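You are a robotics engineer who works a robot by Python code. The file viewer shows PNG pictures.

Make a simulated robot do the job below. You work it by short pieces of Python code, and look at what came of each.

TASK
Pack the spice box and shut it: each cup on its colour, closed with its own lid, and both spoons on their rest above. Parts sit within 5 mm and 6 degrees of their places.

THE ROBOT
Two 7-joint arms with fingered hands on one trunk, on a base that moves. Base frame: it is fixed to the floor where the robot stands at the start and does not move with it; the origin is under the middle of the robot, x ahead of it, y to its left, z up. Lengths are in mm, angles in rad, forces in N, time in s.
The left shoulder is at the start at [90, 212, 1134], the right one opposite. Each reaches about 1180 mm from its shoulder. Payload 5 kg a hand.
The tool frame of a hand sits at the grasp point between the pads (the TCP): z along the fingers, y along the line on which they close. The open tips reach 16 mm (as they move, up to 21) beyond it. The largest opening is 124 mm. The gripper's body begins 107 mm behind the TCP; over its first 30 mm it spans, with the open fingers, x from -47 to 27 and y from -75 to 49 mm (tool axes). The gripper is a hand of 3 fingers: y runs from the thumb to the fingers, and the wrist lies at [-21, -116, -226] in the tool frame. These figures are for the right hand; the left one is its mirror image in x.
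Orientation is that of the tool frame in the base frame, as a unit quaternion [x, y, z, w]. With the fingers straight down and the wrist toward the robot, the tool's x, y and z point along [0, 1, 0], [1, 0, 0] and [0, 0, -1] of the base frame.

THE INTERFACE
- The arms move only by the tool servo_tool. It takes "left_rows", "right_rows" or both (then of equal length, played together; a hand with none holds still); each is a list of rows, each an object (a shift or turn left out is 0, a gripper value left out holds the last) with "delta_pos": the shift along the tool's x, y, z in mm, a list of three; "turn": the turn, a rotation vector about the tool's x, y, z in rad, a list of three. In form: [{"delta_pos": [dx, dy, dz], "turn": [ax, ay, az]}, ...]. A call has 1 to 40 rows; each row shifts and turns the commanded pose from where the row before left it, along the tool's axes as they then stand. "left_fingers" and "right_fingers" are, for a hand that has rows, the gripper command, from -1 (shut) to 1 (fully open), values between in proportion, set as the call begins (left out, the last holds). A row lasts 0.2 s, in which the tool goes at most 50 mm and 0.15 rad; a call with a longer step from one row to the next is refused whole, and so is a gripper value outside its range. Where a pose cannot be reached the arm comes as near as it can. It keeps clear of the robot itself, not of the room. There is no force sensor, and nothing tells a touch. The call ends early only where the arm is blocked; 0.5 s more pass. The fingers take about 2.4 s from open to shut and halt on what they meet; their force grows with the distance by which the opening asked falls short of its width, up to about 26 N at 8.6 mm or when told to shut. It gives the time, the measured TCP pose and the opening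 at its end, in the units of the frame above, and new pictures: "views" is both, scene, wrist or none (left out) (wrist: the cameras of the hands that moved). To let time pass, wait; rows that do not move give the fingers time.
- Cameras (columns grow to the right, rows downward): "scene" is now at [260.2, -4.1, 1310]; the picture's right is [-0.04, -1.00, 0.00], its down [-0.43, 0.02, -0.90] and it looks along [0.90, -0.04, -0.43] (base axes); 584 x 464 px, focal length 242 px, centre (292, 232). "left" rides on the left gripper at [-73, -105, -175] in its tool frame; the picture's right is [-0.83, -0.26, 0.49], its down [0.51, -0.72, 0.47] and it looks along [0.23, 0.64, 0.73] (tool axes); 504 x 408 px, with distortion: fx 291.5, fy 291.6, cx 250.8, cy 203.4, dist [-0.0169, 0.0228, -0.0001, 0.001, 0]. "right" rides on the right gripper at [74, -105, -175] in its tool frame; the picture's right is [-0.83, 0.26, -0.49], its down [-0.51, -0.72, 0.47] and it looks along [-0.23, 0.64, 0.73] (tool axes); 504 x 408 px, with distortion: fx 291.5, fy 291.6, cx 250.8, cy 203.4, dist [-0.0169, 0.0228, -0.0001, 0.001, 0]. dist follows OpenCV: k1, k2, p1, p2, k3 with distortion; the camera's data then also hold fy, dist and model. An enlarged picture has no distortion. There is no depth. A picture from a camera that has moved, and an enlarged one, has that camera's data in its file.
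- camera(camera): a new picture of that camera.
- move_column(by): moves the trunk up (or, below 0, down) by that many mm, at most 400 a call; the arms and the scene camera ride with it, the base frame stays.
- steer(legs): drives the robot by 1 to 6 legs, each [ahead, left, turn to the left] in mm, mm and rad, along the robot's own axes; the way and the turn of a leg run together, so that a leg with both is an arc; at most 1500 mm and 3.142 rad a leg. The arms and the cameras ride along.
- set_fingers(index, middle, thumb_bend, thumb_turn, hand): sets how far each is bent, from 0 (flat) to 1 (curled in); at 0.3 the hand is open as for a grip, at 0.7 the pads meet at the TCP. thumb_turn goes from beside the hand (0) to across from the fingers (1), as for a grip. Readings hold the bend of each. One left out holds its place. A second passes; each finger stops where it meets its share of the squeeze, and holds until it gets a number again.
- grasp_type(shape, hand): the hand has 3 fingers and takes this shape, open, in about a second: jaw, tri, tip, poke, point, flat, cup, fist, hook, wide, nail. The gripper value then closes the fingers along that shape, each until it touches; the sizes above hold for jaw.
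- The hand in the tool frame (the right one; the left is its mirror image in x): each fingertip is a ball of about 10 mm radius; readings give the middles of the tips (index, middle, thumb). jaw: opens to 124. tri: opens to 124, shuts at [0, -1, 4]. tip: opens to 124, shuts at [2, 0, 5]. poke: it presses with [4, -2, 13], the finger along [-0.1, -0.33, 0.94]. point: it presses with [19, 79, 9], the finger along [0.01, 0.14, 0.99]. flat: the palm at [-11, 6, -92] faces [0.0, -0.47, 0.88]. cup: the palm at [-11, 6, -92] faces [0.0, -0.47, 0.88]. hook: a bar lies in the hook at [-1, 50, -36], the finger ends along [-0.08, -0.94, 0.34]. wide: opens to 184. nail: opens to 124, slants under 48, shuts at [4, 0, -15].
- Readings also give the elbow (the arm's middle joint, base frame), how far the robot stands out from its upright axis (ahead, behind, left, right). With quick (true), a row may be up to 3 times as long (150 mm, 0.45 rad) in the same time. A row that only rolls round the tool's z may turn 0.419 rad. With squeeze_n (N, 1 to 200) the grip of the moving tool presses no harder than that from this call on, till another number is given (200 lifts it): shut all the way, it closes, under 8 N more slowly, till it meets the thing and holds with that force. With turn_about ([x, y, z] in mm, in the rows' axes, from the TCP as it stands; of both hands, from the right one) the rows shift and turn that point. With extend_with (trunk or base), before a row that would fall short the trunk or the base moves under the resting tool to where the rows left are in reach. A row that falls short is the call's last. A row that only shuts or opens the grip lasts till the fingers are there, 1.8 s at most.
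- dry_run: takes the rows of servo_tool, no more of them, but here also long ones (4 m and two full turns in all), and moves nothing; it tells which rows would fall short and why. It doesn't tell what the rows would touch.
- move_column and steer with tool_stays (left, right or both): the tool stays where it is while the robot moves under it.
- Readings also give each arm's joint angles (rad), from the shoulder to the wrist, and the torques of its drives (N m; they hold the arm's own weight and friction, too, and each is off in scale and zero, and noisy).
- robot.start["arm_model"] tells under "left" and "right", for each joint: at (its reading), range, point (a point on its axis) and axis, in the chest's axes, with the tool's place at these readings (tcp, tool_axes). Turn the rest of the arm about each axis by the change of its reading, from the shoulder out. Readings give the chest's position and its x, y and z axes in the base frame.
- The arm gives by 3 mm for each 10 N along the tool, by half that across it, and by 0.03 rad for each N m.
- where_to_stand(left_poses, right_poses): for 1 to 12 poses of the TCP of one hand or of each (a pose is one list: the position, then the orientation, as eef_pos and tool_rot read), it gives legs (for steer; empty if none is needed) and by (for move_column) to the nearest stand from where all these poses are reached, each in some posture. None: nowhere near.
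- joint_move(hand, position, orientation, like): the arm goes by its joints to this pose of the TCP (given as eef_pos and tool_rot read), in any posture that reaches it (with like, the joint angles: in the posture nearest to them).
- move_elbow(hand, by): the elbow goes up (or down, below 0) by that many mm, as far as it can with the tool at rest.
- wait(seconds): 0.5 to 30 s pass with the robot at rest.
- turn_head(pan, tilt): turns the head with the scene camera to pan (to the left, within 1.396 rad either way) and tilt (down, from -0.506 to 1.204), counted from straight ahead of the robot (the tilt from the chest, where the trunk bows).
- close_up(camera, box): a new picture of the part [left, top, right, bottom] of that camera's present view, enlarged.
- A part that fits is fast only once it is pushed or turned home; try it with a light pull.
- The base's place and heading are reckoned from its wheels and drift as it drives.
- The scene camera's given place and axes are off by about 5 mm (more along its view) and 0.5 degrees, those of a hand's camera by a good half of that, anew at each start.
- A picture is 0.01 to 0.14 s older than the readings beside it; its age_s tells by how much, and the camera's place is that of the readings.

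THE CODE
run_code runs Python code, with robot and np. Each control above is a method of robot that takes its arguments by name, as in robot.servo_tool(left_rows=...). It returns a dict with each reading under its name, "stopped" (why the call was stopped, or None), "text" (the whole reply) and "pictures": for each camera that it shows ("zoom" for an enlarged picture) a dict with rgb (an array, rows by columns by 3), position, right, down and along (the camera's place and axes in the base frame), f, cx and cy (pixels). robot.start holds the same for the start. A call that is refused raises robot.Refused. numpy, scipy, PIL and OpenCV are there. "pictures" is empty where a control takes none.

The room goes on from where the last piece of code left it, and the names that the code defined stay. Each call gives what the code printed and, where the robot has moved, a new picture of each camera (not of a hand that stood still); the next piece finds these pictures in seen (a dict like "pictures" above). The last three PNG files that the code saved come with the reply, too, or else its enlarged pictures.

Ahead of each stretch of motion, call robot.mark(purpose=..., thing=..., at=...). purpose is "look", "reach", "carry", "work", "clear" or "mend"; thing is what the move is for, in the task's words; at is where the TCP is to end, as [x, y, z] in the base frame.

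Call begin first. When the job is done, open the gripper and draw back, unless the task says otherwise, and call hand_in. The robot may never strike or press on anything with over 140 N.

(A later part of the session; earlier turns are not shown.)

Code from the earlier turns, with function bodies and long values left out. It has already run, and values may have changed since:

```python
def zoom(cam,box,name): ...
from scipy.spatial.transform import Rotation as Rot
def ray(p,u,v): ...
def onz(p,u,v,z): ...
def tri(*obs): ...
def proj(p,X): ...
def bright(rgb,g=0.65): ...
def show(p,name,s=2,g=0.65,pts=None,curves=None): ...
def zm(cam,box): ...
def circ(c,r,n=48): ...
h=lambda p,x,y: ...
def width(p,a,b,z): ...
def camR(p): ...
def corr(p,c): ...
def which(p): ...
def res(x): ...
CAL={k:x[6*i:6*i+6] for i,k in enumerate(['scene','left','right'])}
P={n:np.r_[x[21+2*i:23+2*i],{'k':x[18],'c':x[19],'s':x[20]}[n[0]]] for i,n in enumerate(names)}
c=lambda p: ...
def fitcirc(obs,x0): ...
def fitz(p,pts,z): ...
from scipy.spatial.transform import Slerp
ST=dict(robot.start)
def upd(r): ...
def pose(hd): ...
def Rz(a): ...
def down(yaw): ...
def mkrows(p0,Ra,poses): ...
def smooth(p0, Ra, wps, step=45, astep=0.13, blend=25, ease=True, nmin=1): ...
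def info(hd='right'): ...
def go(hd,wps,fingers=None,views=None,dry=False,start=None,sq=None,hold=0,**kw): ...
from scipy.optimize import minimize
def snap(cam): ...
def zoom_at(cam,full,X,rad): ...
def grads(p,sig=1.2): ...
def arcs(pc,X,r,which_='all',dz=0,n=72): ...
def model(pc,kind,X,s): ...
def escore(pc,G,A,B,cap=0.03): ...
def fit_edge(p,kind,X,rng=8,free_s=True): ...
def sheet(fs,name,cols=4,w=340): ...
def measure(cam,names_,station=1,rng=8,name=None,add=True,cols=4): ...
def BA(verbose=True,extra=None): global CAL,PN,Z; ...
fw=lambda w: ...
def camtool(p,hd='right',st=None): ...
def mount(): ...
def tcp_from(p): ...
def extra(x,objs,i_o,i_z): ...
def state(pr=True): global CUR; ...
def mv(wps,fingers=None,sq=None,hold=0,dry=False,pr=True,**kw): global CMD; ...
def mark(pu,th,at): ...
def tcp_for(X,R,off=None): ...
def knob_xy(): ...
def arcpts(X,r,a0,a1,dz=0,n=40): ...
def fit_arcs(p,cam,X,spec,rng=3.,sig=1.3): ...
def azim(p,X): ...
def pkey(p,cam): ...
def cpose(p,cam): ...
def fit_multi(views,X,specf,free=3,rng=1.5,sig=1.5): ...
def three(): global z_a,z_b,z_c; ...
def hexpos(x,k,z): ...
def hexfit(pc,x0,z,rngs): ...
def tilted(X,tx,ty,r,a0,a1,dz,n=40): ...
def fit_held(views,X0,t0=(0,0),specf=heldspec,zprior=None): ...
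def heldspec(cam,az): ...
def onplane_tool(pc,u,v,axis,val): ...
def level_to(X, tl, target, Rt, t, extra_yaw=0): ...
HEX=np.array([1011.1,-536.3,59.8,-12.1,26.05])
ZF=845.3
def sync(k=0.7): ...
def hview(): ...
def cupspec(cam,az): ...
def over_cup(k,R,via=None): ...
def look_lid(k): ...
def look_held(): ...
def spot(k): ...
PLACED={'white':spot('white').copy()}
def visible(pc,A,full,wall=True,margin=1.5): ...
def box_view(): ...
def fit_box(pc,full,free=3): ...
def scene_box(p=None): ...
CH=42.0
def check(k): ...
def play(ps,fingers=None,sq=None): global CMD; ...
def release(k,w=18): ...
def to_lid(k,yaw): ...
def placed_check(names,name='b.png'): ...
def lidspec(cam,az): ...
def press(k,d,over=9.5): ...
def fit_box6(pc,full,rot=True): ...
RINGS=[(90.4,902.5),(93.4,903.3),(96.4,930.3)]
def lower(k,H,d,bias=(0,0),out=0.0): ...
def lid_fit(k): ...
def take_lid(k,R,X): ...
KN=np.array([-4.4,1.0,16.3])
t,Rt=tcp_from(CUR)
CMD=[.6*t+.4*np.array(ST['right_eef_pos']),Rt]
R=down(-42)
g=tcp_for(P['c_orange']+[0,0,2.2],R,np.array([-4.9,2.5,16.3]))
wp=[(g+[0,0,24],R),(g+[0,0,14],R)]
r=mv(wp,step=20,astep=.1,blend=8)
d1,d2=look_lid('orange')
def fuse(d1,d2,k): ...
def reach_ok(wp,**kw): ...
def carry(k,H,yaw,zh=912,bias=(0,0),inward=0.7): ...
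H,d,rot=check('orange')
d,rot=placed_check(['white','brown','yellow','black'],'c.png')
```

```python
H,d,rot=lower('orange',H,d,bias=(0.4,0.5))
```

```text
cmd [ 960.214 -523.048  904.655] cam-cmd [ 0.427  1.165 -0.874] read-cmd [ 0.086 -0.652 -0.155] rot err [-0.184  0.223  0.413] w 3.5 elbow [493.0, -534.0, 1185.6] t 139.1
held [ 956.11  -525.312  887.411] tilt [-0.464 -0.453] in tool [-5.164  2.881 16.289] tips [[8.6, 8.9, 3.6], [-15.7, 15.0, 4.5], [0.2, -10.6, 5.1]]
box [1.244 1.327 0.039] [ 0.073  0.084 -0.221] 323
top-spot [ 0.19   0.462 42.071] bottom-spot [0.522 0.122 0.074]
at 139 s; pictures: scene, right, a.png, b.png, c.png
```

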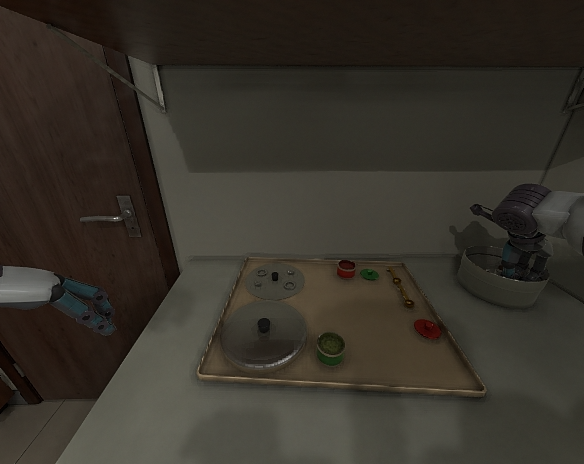

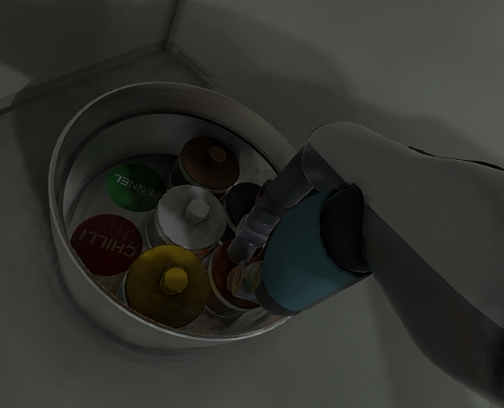

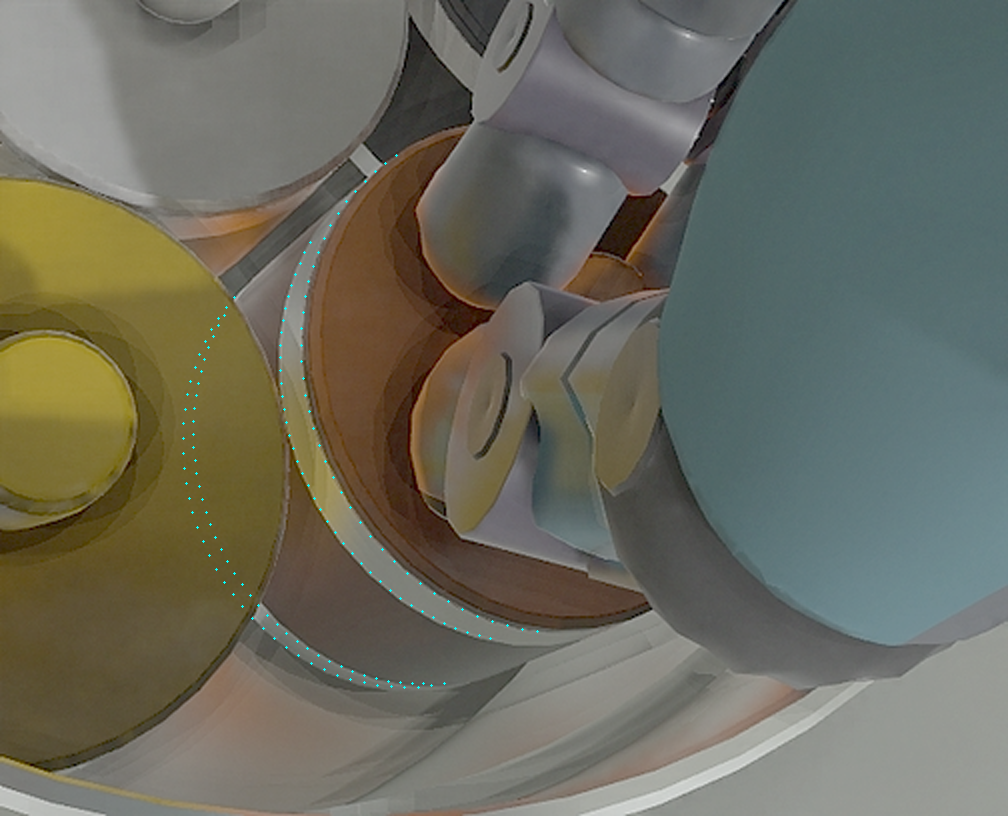

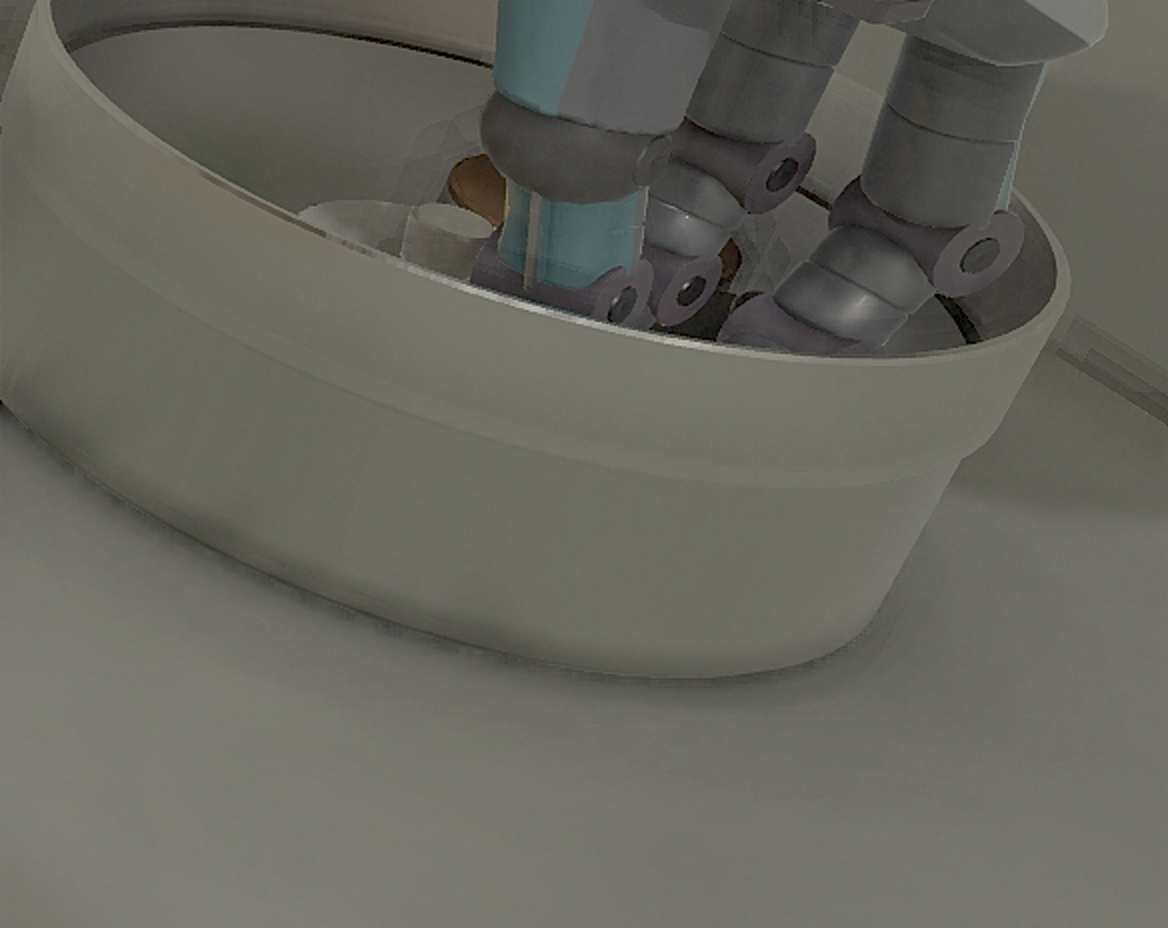

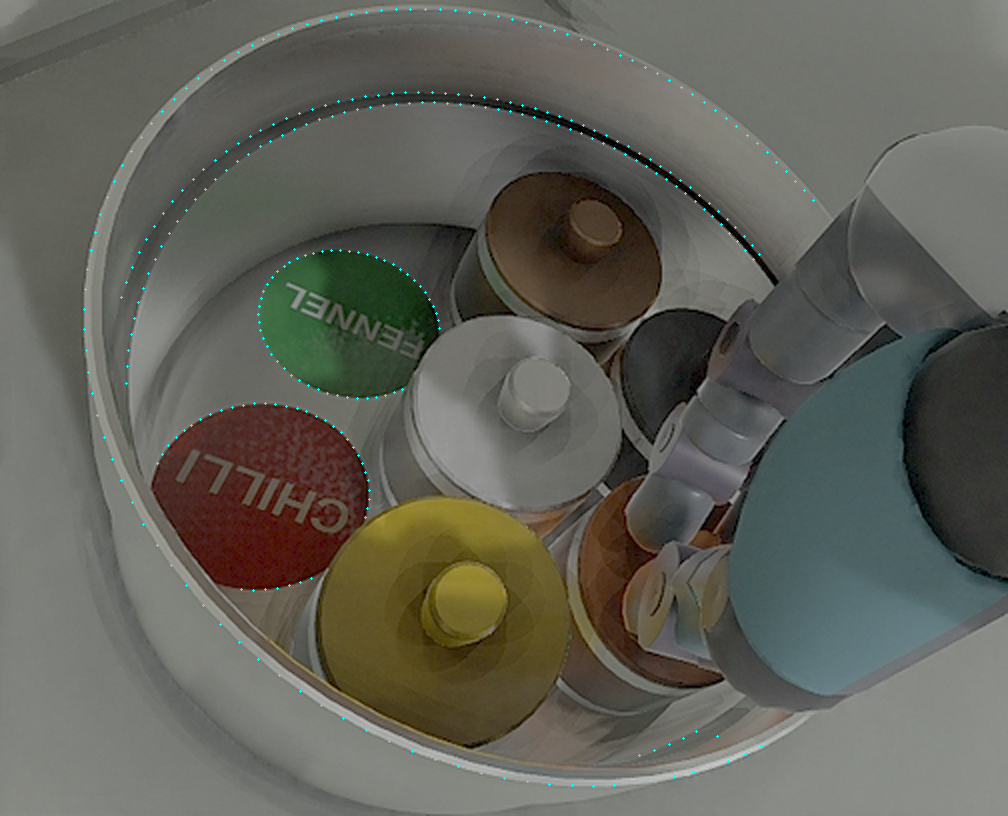

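```python
PLACED['orange']=spot('orange')+[.3,.3,0]
release('orange cup',w=18)
d,rot=placed_check(['white','brown','yellow','black'],'b.png')
def to_lid(k,yaw):
    R=down(yaw);g=tcp_for(P['l_'+k],R,KN)
    up=CMD[0].copy();up[2]=968
    Rm=Slerp([0,1],Rot.from_matrix([CMD[1],R]))([0.1,0.65]).as_matrix()
    mid=(up+g)/2;mid[2]=963
    wp=[(up,Rm[0]),(mid,Rm[1]),(g+[0,0,55],R),(g+[0,0,22],R)]
    assert reach_ok(wp,step=42,blend=25)
    mark('reach',k+' lid',g)
    mv(wp,fingers=fw(24),step=42,blend=25)
    return lid_fit(k),R
sync();X,R=to_lid('red',-35)
```

```text
cmd [ 960.214 -523.048  942.655] cam-cmd [-0.099 -1.106 -0.358] read-cmd [-0.114  1.048  0.245] rot err [-0.218  0.046 -0.127] w 19.2 elbow [488.8, -533.0, 1195.1] t 142.0
[[7.7, 18.5, 4.5], [-16.2, 19.2, 4.0], [0.2, -20.5, 3.6]]
box [ 1.261 -1.279  0.427] [ 0.009  0.033 -0.133] 351
white off its spot [1.345 1.463] 104
brown off its spot [0.951 1.2  ] 108
yellow off its spot [2.406 0.118] 108
black off its spot [ 3.812 -3.008] 49
cmd [ 863.367 -236.714  889.802] cam-cmd [-0.798  1.264 -0.721] read-cmd [-1.167  0.014  1.498] rot err [ 0.211  0.228 -0.056] w 23.4 elbow [487.6, -533.1, 1184.7] t 144.6
red lid [ 862.222 -240.249  851.502] [0.56  0.643 0.   ]
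at 145 s; pictures: scene, right, b.png, a.png
```

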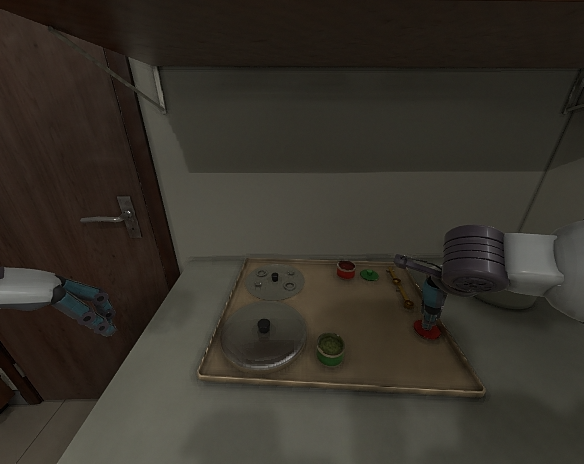

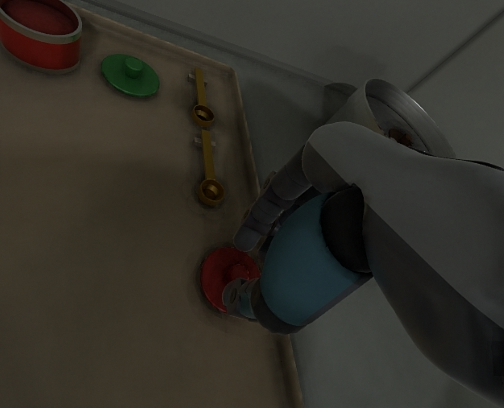

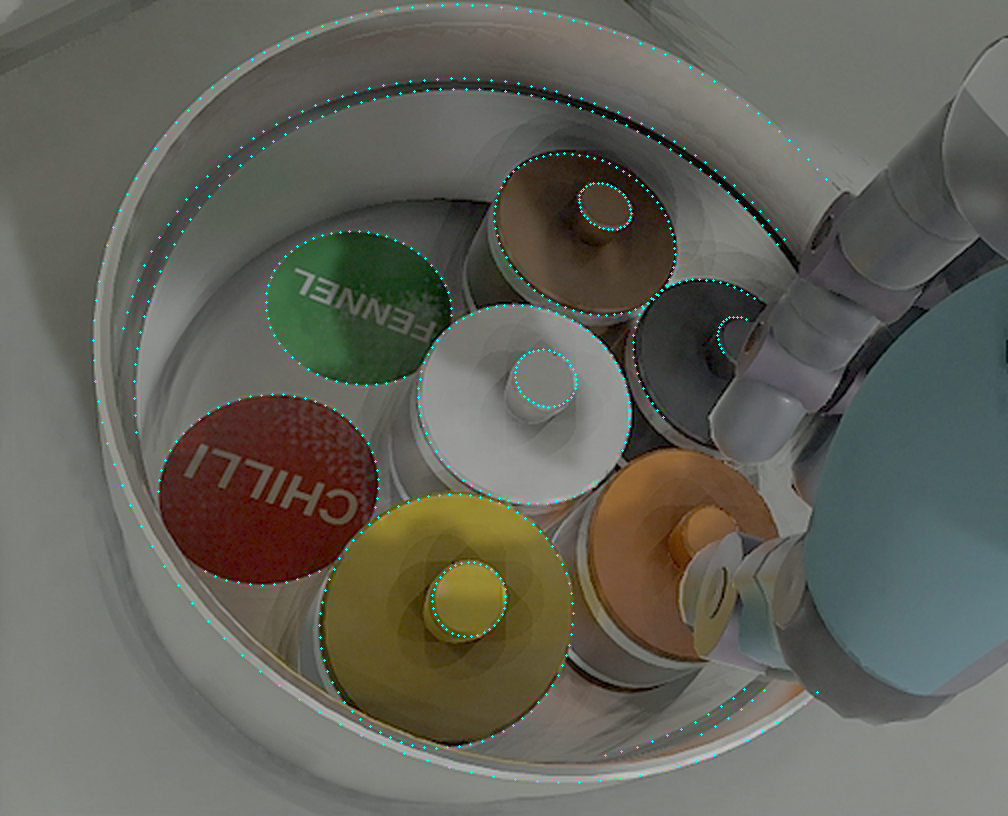

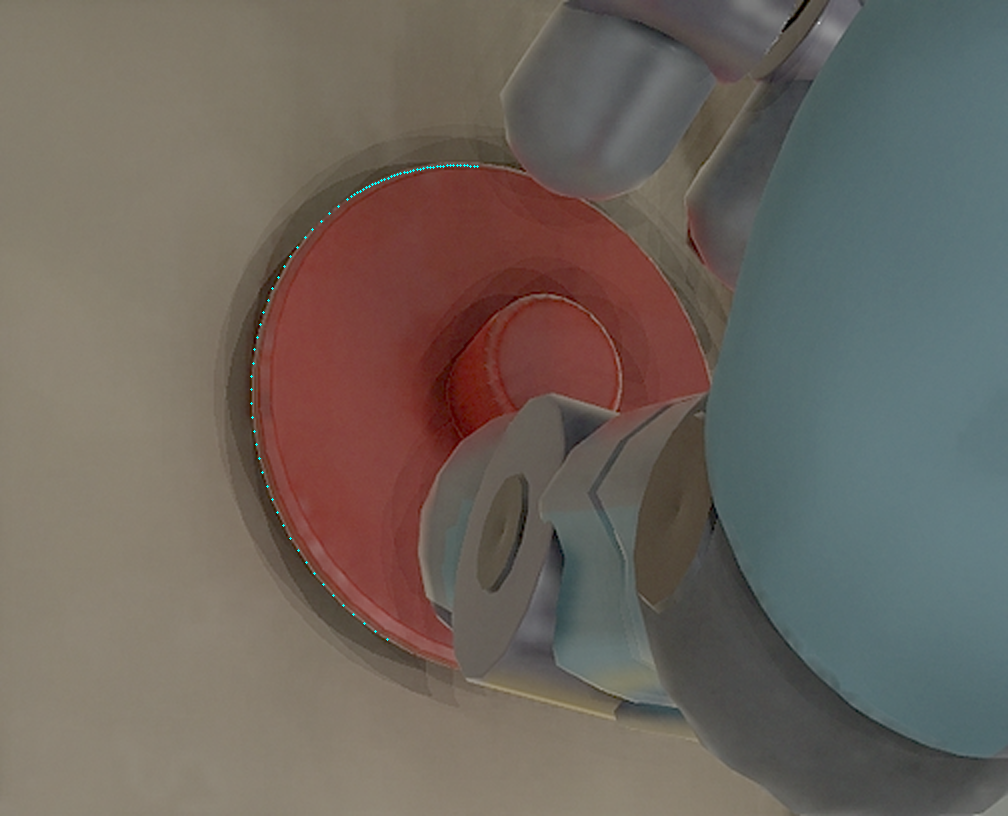

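```python
import shutil;shutil.copy('b.png','keep_box5.png')
sync();ok=take_lid('red',R,X);print(ok)
if ok: d1,d2=over_cup('red',R);print(ST['right_fingertips'])
```

```text
cmd [ 864.063 -236.8    867.531] cam-cmd [-0.646 -0.37   2.079] read-cmd [ 0.537 -0.3    2.469] rot err [ 0.23   0.146 -0.16 ] w 23.4 elbow [495.6, -533.7, 1182.4] t 145.9
cmd [ 864.063 -236.8    871.031] cam-cmd [-0.131  0.138 -0.048] read-cmd [ 0.437 -1.3    0.669] rot err [ 0.235  0.18  -0.012] w 6.0 elbow [492.9, -535.0, 1181.5] t 148.6
[[8.0, 5.7, 3.0], [-15.1, 14.1, 4.6], [0.7, -14.3, 2.1]] (array([-7.183, -0.09 ]), np.float64(16.249627155021606))
True
cmd [1098.632  -99.402  916.124] cam-cmd [1.572 0.107 1.882] read-cmd [1.468 0.502 1.376] rot err [ 0.203  0.096 -0.194] w 3.4 elbow [684.3, -362.9, 1211.9] t 151.4
hand cam: lid [1096.404 -104.427  901.694] in tool [-6.416 -0.092 16.301] cup [1098.053 -104.654  885.124] lid-cup [-1.649  0.227 16.569]
scene: lid [1092.889 -103.563  901.694] cup [1096.841 -103.966  885.124] lid-cup [-3.952  0.403 16.569]
[[8.3, 5.3, 4.1], [-15.1, 14.1, 4.6], [-0.1, -14.2, 4.2]]
at 151 s; pictures: scene, right, keep_box5.png, a.png, b.png
```

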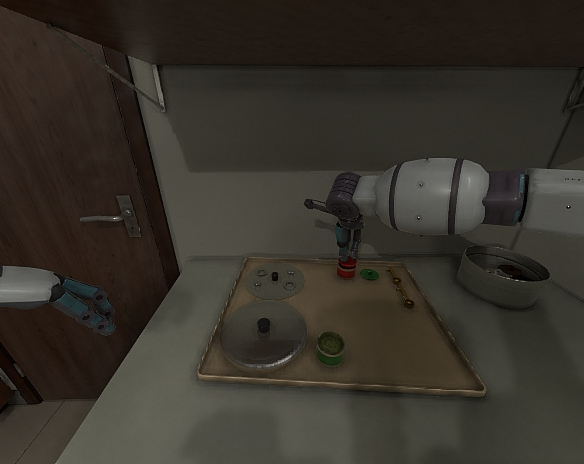

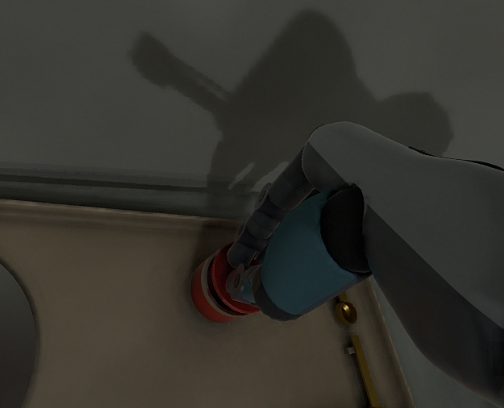

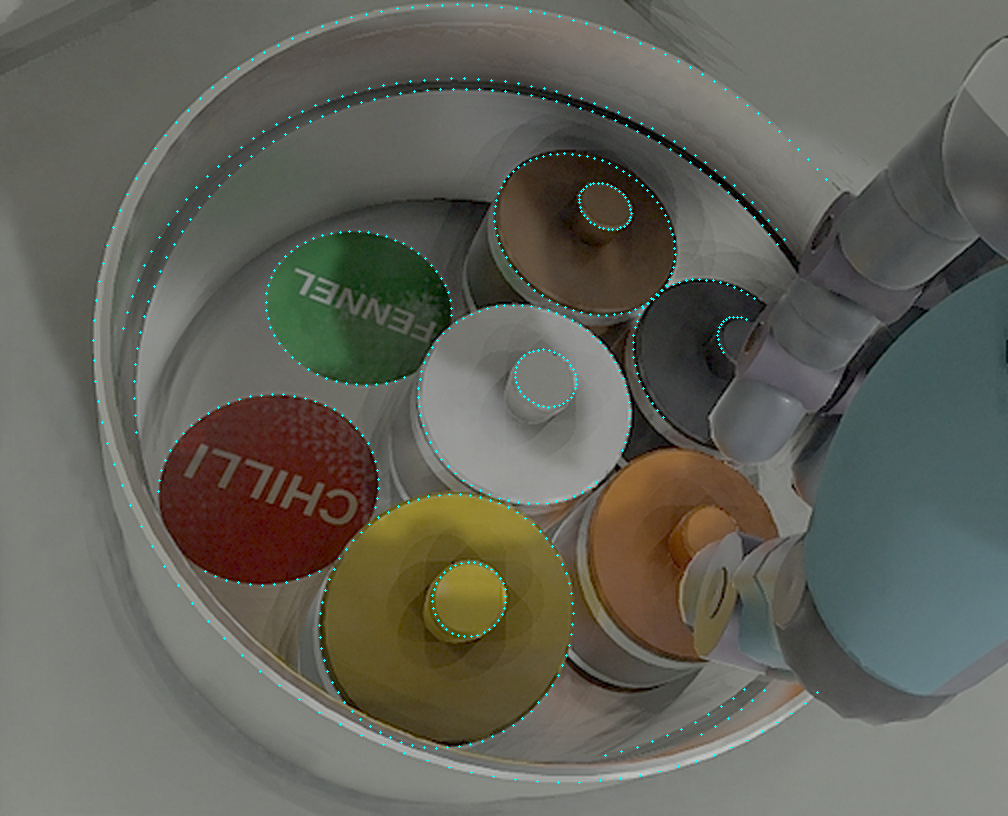

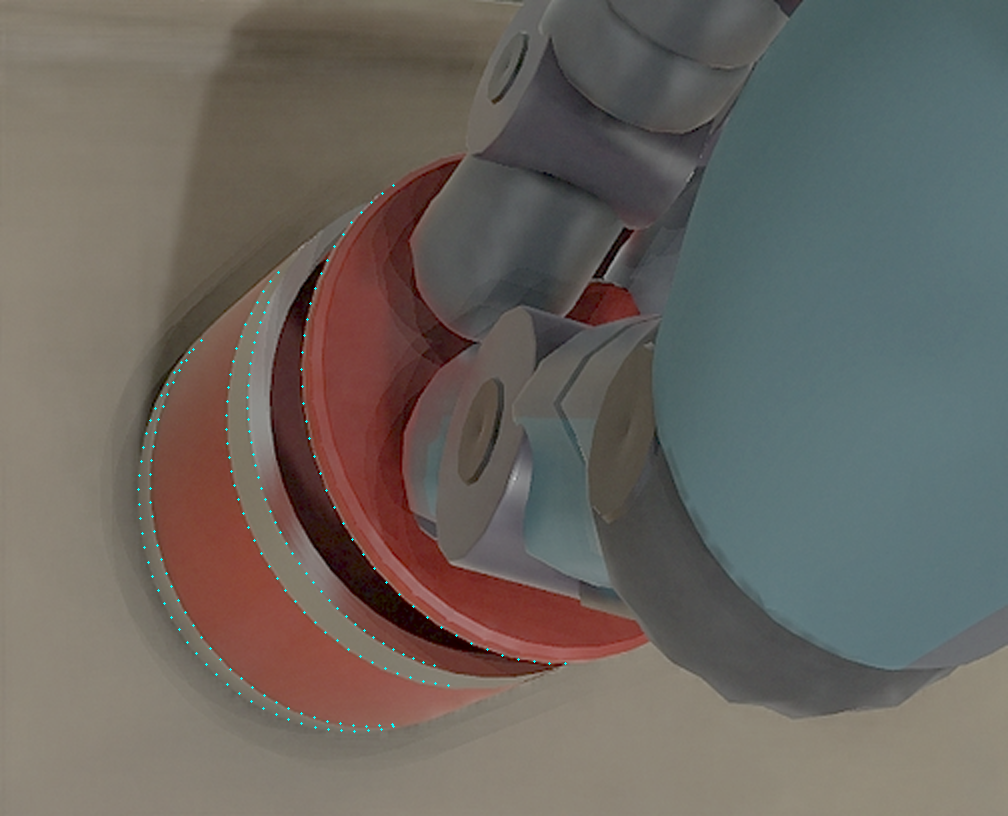

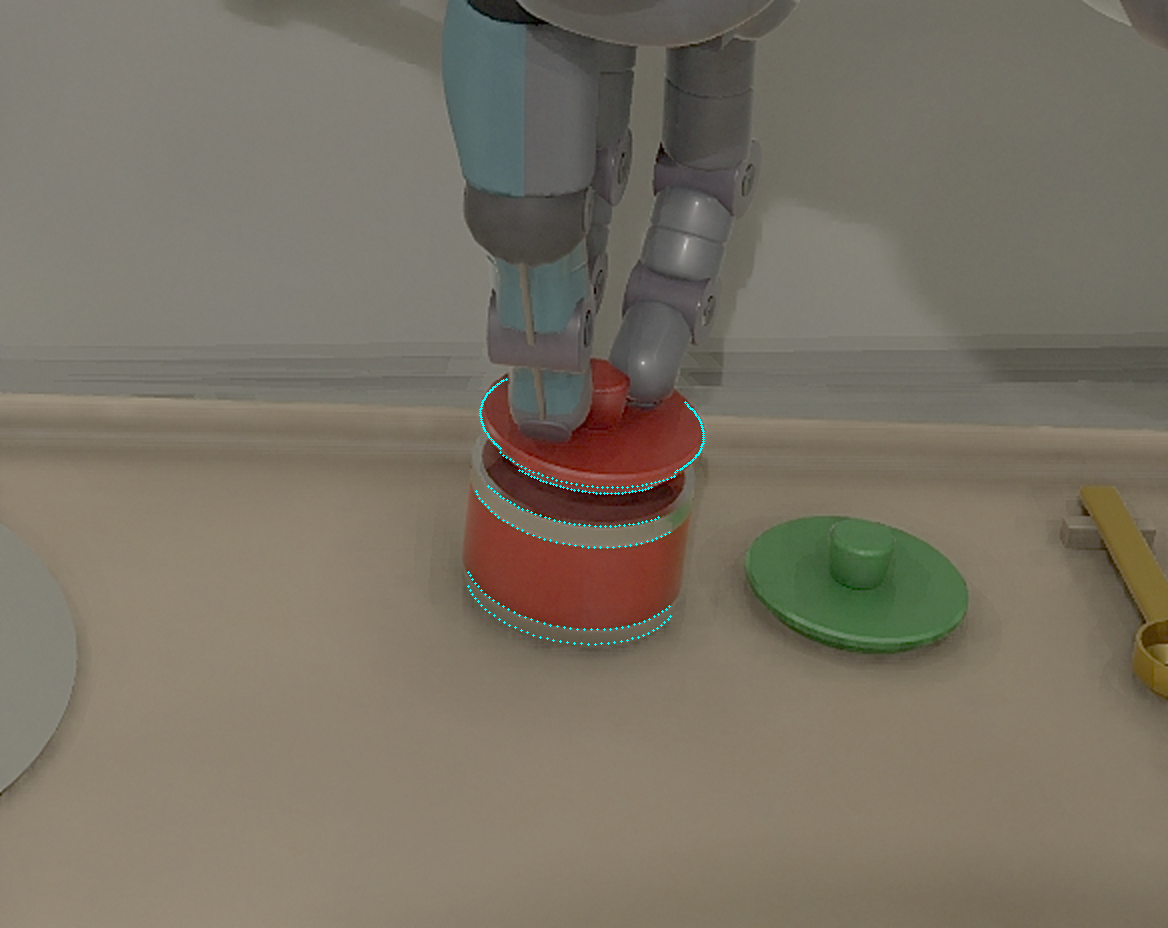

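```python
d=fuse(d1,d2,'red')
H=press('red',d,over=10.5)
```

```text
fused [-1.381 -0.63  14.907] D 1.6622461081793443
cmd [1100.013  -98.772  893.117] cam-cmd [-0.325  1.26  10.252] read-cmd [-0.513  1.472  8.783] rot err [ 0.263 -0.171 -0.066] w 5.0 elbow [685.3, -357.6, 1204.8] t 153.5
[31.4, 2.97, 11.85, -0.4, 0.51, -0.28, 0.48]
cmd [1100.013  -98.772  912.617] cam-cmd [0.381 1.662 0.197] read-cmd [-0.613  0.572 -0.117] rot err [ 0.077  0.01  -0.079] w 3.9 elbow [686.6, -362.4, 1213.1] t 155.0
held [1096.275 -102.522  896.465] tilt [0.444 0.207] in tool [-6.812 -0.246 16.343] tips [[9.3, 5.1, 4.1], [-16.2, 13.6, 5.0], [1.5, -13.3, 2.9]]
at 155 s; pictures: scene, right, c.png, a.png, b.png
```

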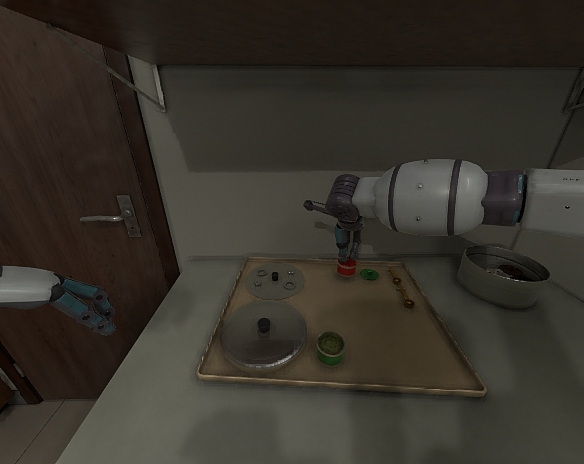

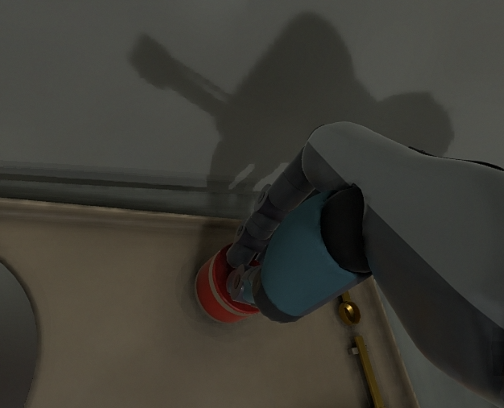

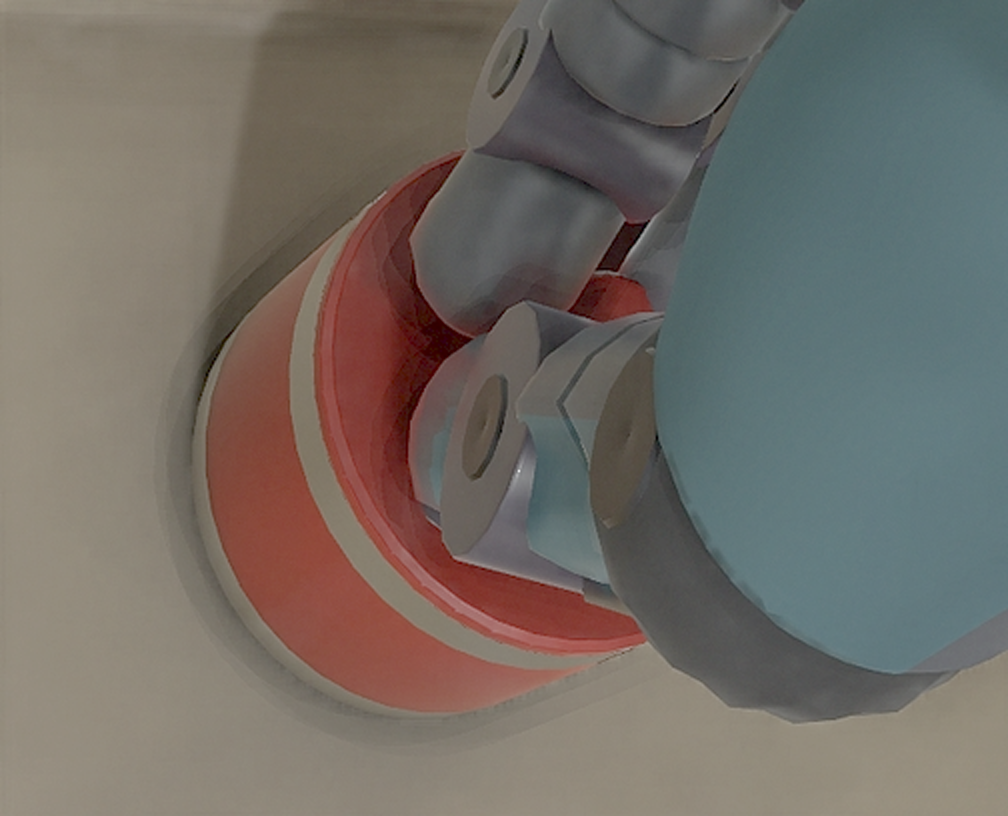

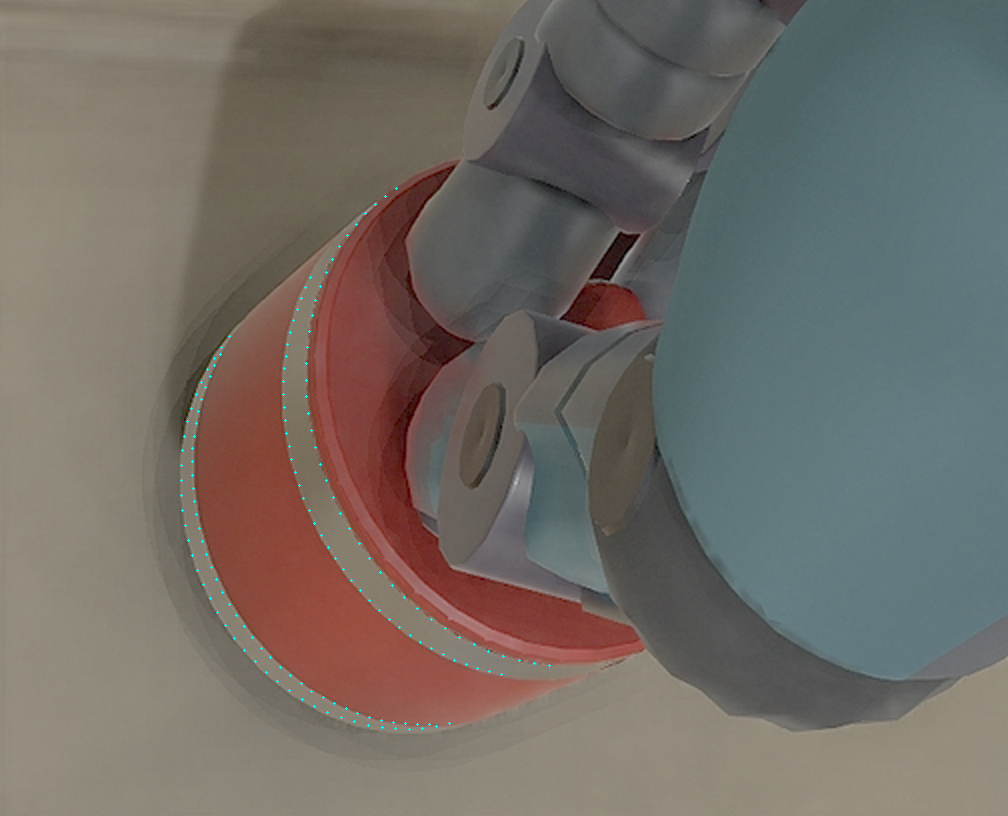

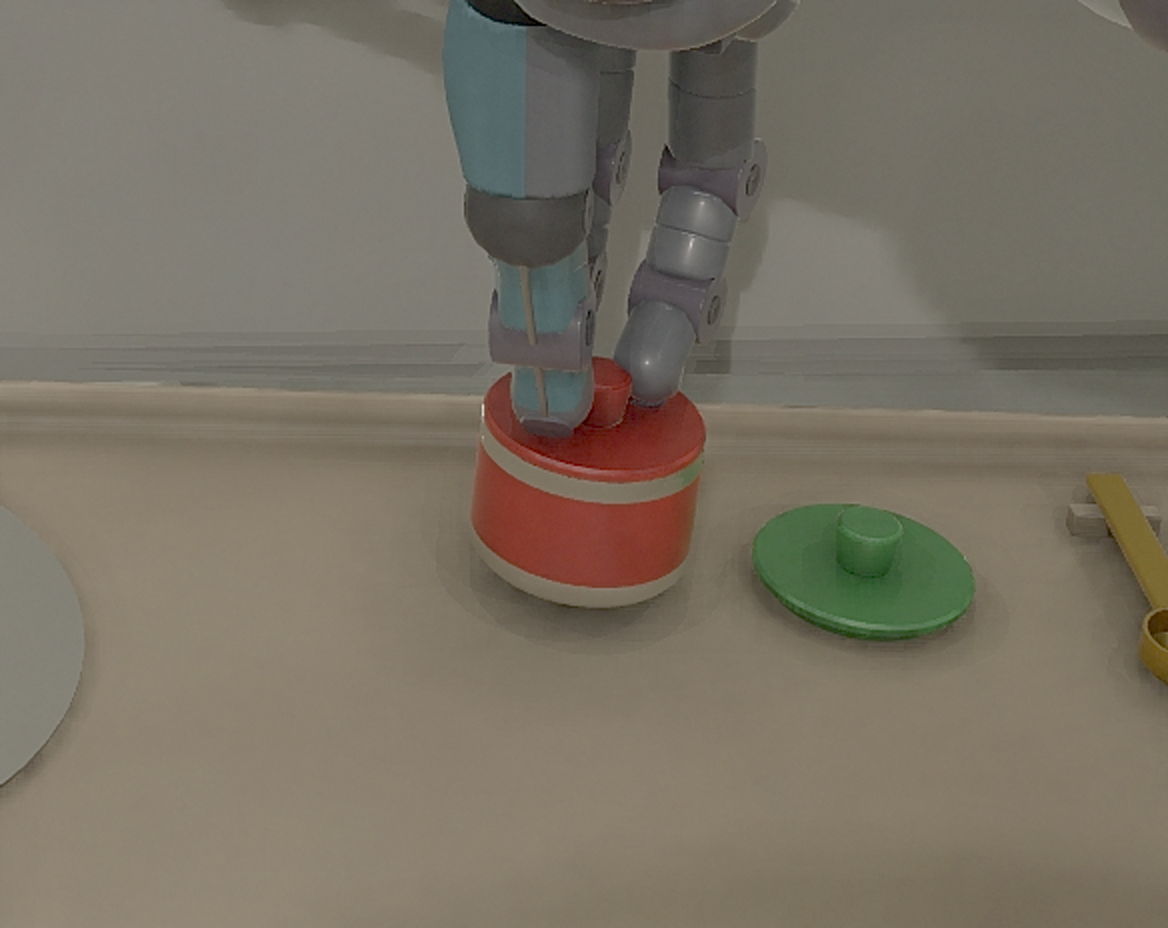

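```python
PLACED['black']=spot('black')+[3,-1.5,0]
sync();carry('red',H,-48,bias=(0.5,-0.45),inward=0.0)
H,d,rot=check('red')
d,rot=placed_check(['white','yellow','black','orange','brown'],'c.png')
```

```text
cmd [1058.528 -489.978  970.318] cam-cmd [ 0.818 -0.559 -0.662] read-cmd [ 1.172 -0.322 -0.018] rot err [-0.221 -0.166  0.365] w 4.9 elbow [527.9, -508.2, 1204.9] t 158.9
[913.0, 289.0, 774.0, 702.0] [-0.66, 2.054, 1.222, 1.41, 1.112, -1.278, 1.229]
held [1054.193 -495.528  953.341] tilt [-1.015  0.028] in tool [-7.101  0.024 16.346] tips [[7.6, 4.3, 4.1], [-16.2, 13.6, 5.0], [0.1, -13.0, 3.3]]
box [ 1.749 -0.581 -0.927] [ 0.385 -0.01   0.373] 149
top-spot [ -0.386  -0.918 108.968] bottom-spot [-0.407 -1.662 66.975]
box [ 1.758 -0.588 -0.934] [ 0.383 -0.008  0.382] 149
white off its spot [0.206 2.148] 29
yellow off its spot [1.279 0.32 ] 88
black off its spot [ 2.085 -2.023] 84
orange off its spot [ 1.121 -2.39 ] 88
brown hidden
at 159 s; pictures: scene, right, a.png, b.png, c.png
```

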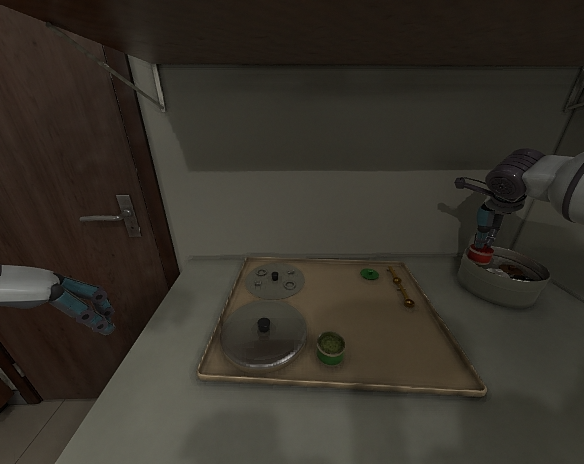

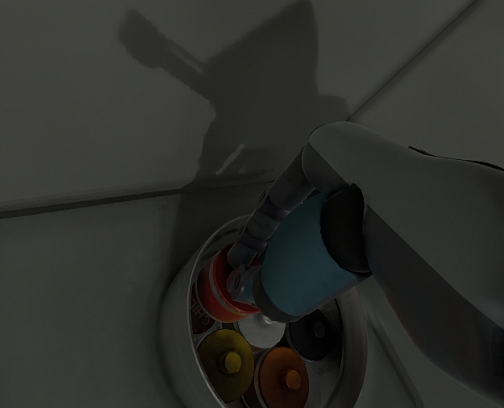

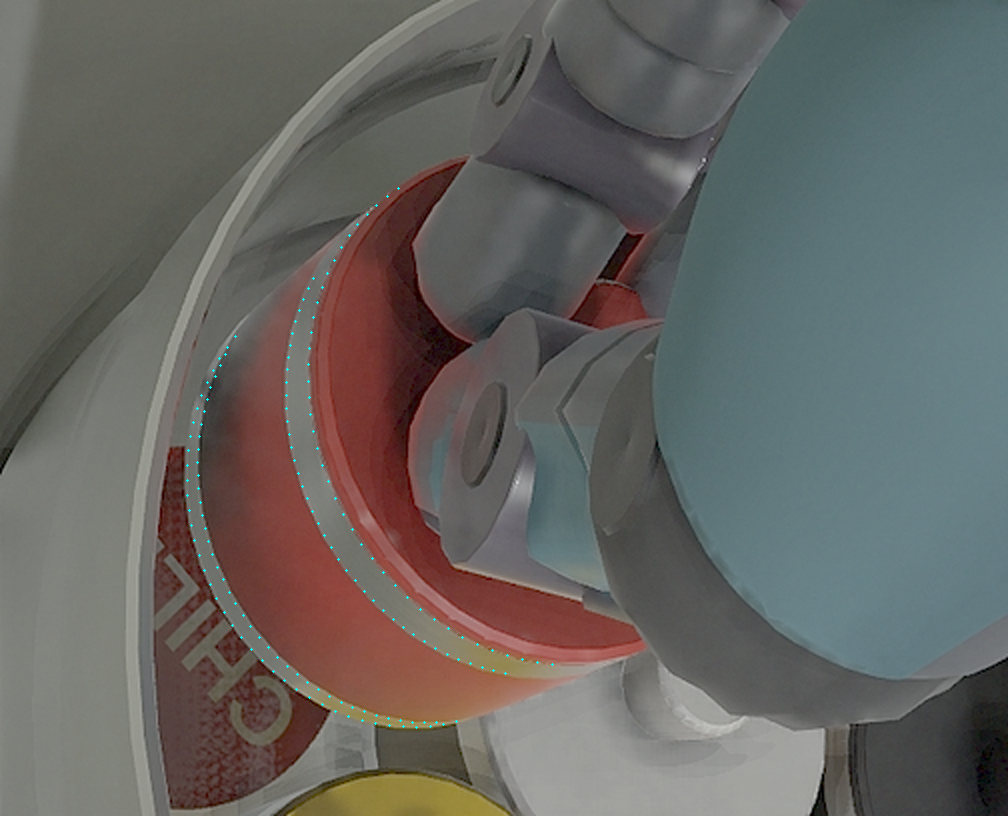

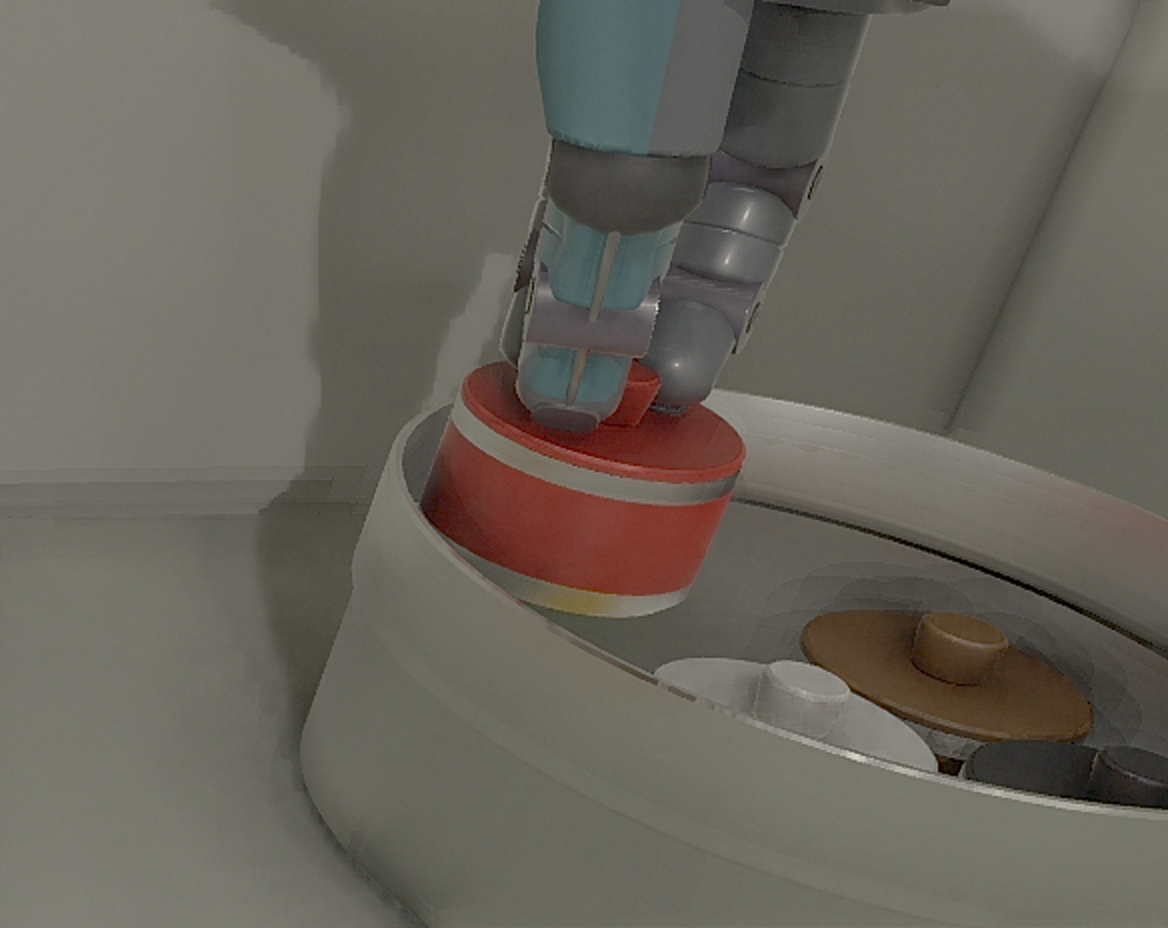

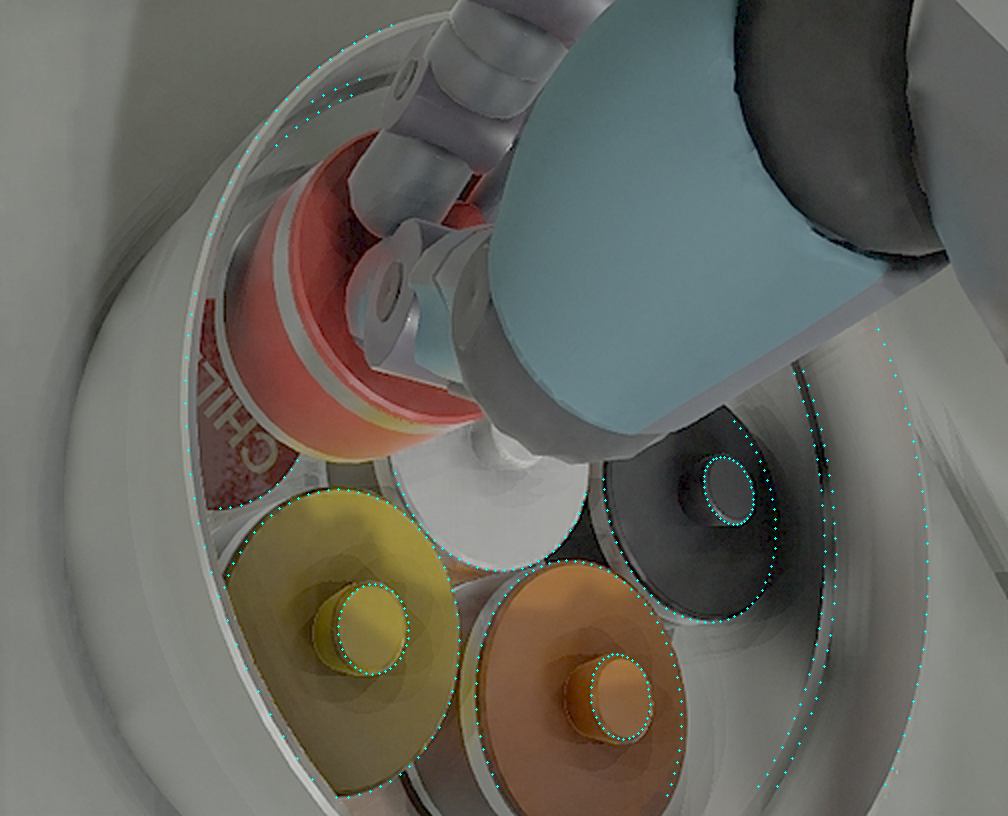

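```python
full=corr(snap('right'),CAL['right']);pb=corr(zm('right',[180,285,380,408]),CAL['right'])
def lidmodel(pc,X):
    az=azim(pc,X)
    L=[arcpts(X,28.4,az+95,az+265,-.6,40),arcpts(X,28.6,az-70,az+70,-2.4,30),arcpts(X,28.6,az-60,az+60,-9,20),arcpts(X,7.9,az+80,az+280,13.3,20),arcpts(X,7.2,az-70,az+70,0,10)]
    return np.vstack([a for a,b in L]),np.vstack([b for a,b in L])
def fit_placed(pc,full,k,X,rng=4,fz=False):
    A,B=lidmodel(pc,X);sav=PLACED.pop(k,None);ok=visible(pc,A,full,margin=0.5)
    if sav is not None: PLACED[k]=sav
    if ok.sum()<20: return None,A[:0]
    A=A[ok];B=B[ok];G=grads(pc,1.6);g=np.arange(-rng,rng+.01,.3)
    x0=np.array(max(((a,b) for a in g for b in g),key=lambda x:escore(pc,G,A+[*x,0],B+[*x,0])));G=grads(pc,1.)
    if fz: x0=np.r_[x0,0]
    pad=lambda x:np.r_[x,np.zeros(3-len(x))]
    x=minimize(lambda x:-escore(pc,G,A+pad(x),B+pad(x)),x0,method='Nelder-Mead',options=dict(initial_simplex=np.vstack([x0,x0+.3*np.eye(len(x0))]))).x
    return X+pad(x),A+pad(x)
cur=[];dd=np.array([0.7,-0.3,-0.9])
for k in('yellow','orange','black','white'):
    for fz in(False,True):
        X,A=fit_placed(pb,full,k,spot(k)+dd+[1.5,-1.5,CH],fz=fz);print(k,None if X is None else X-dd-spot(k),len(A))
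    cur.append(A)
c0=np.r_[HEX[:2],0]+dd
cur+=[circ(c0+[0,0,z],r,200) for r,z in RINGS]+[circ(spot('red')+dd,26.05,80)]
show(pb,'a.png',g=.5,curves=cur);show(pb,'b.png',g=.5)
```

```text
yellow [ 2.493  0.25  42.   ] 84
yellow [ 2.88   1.774 44.607] 84
orange [ 1.335 -3.352 42.   ] 97
orange [ 2.106 -1.82  44.519] 97
black [ 2.869 -3.393 42.   ] 87
black [ 3.455 -1.829 43.988] 87
white [ 1.32   1.147 42.   ] 41
white [ 0.962  0.176 40.392] 41
at 159 s; pictures: a.png, b.png
```

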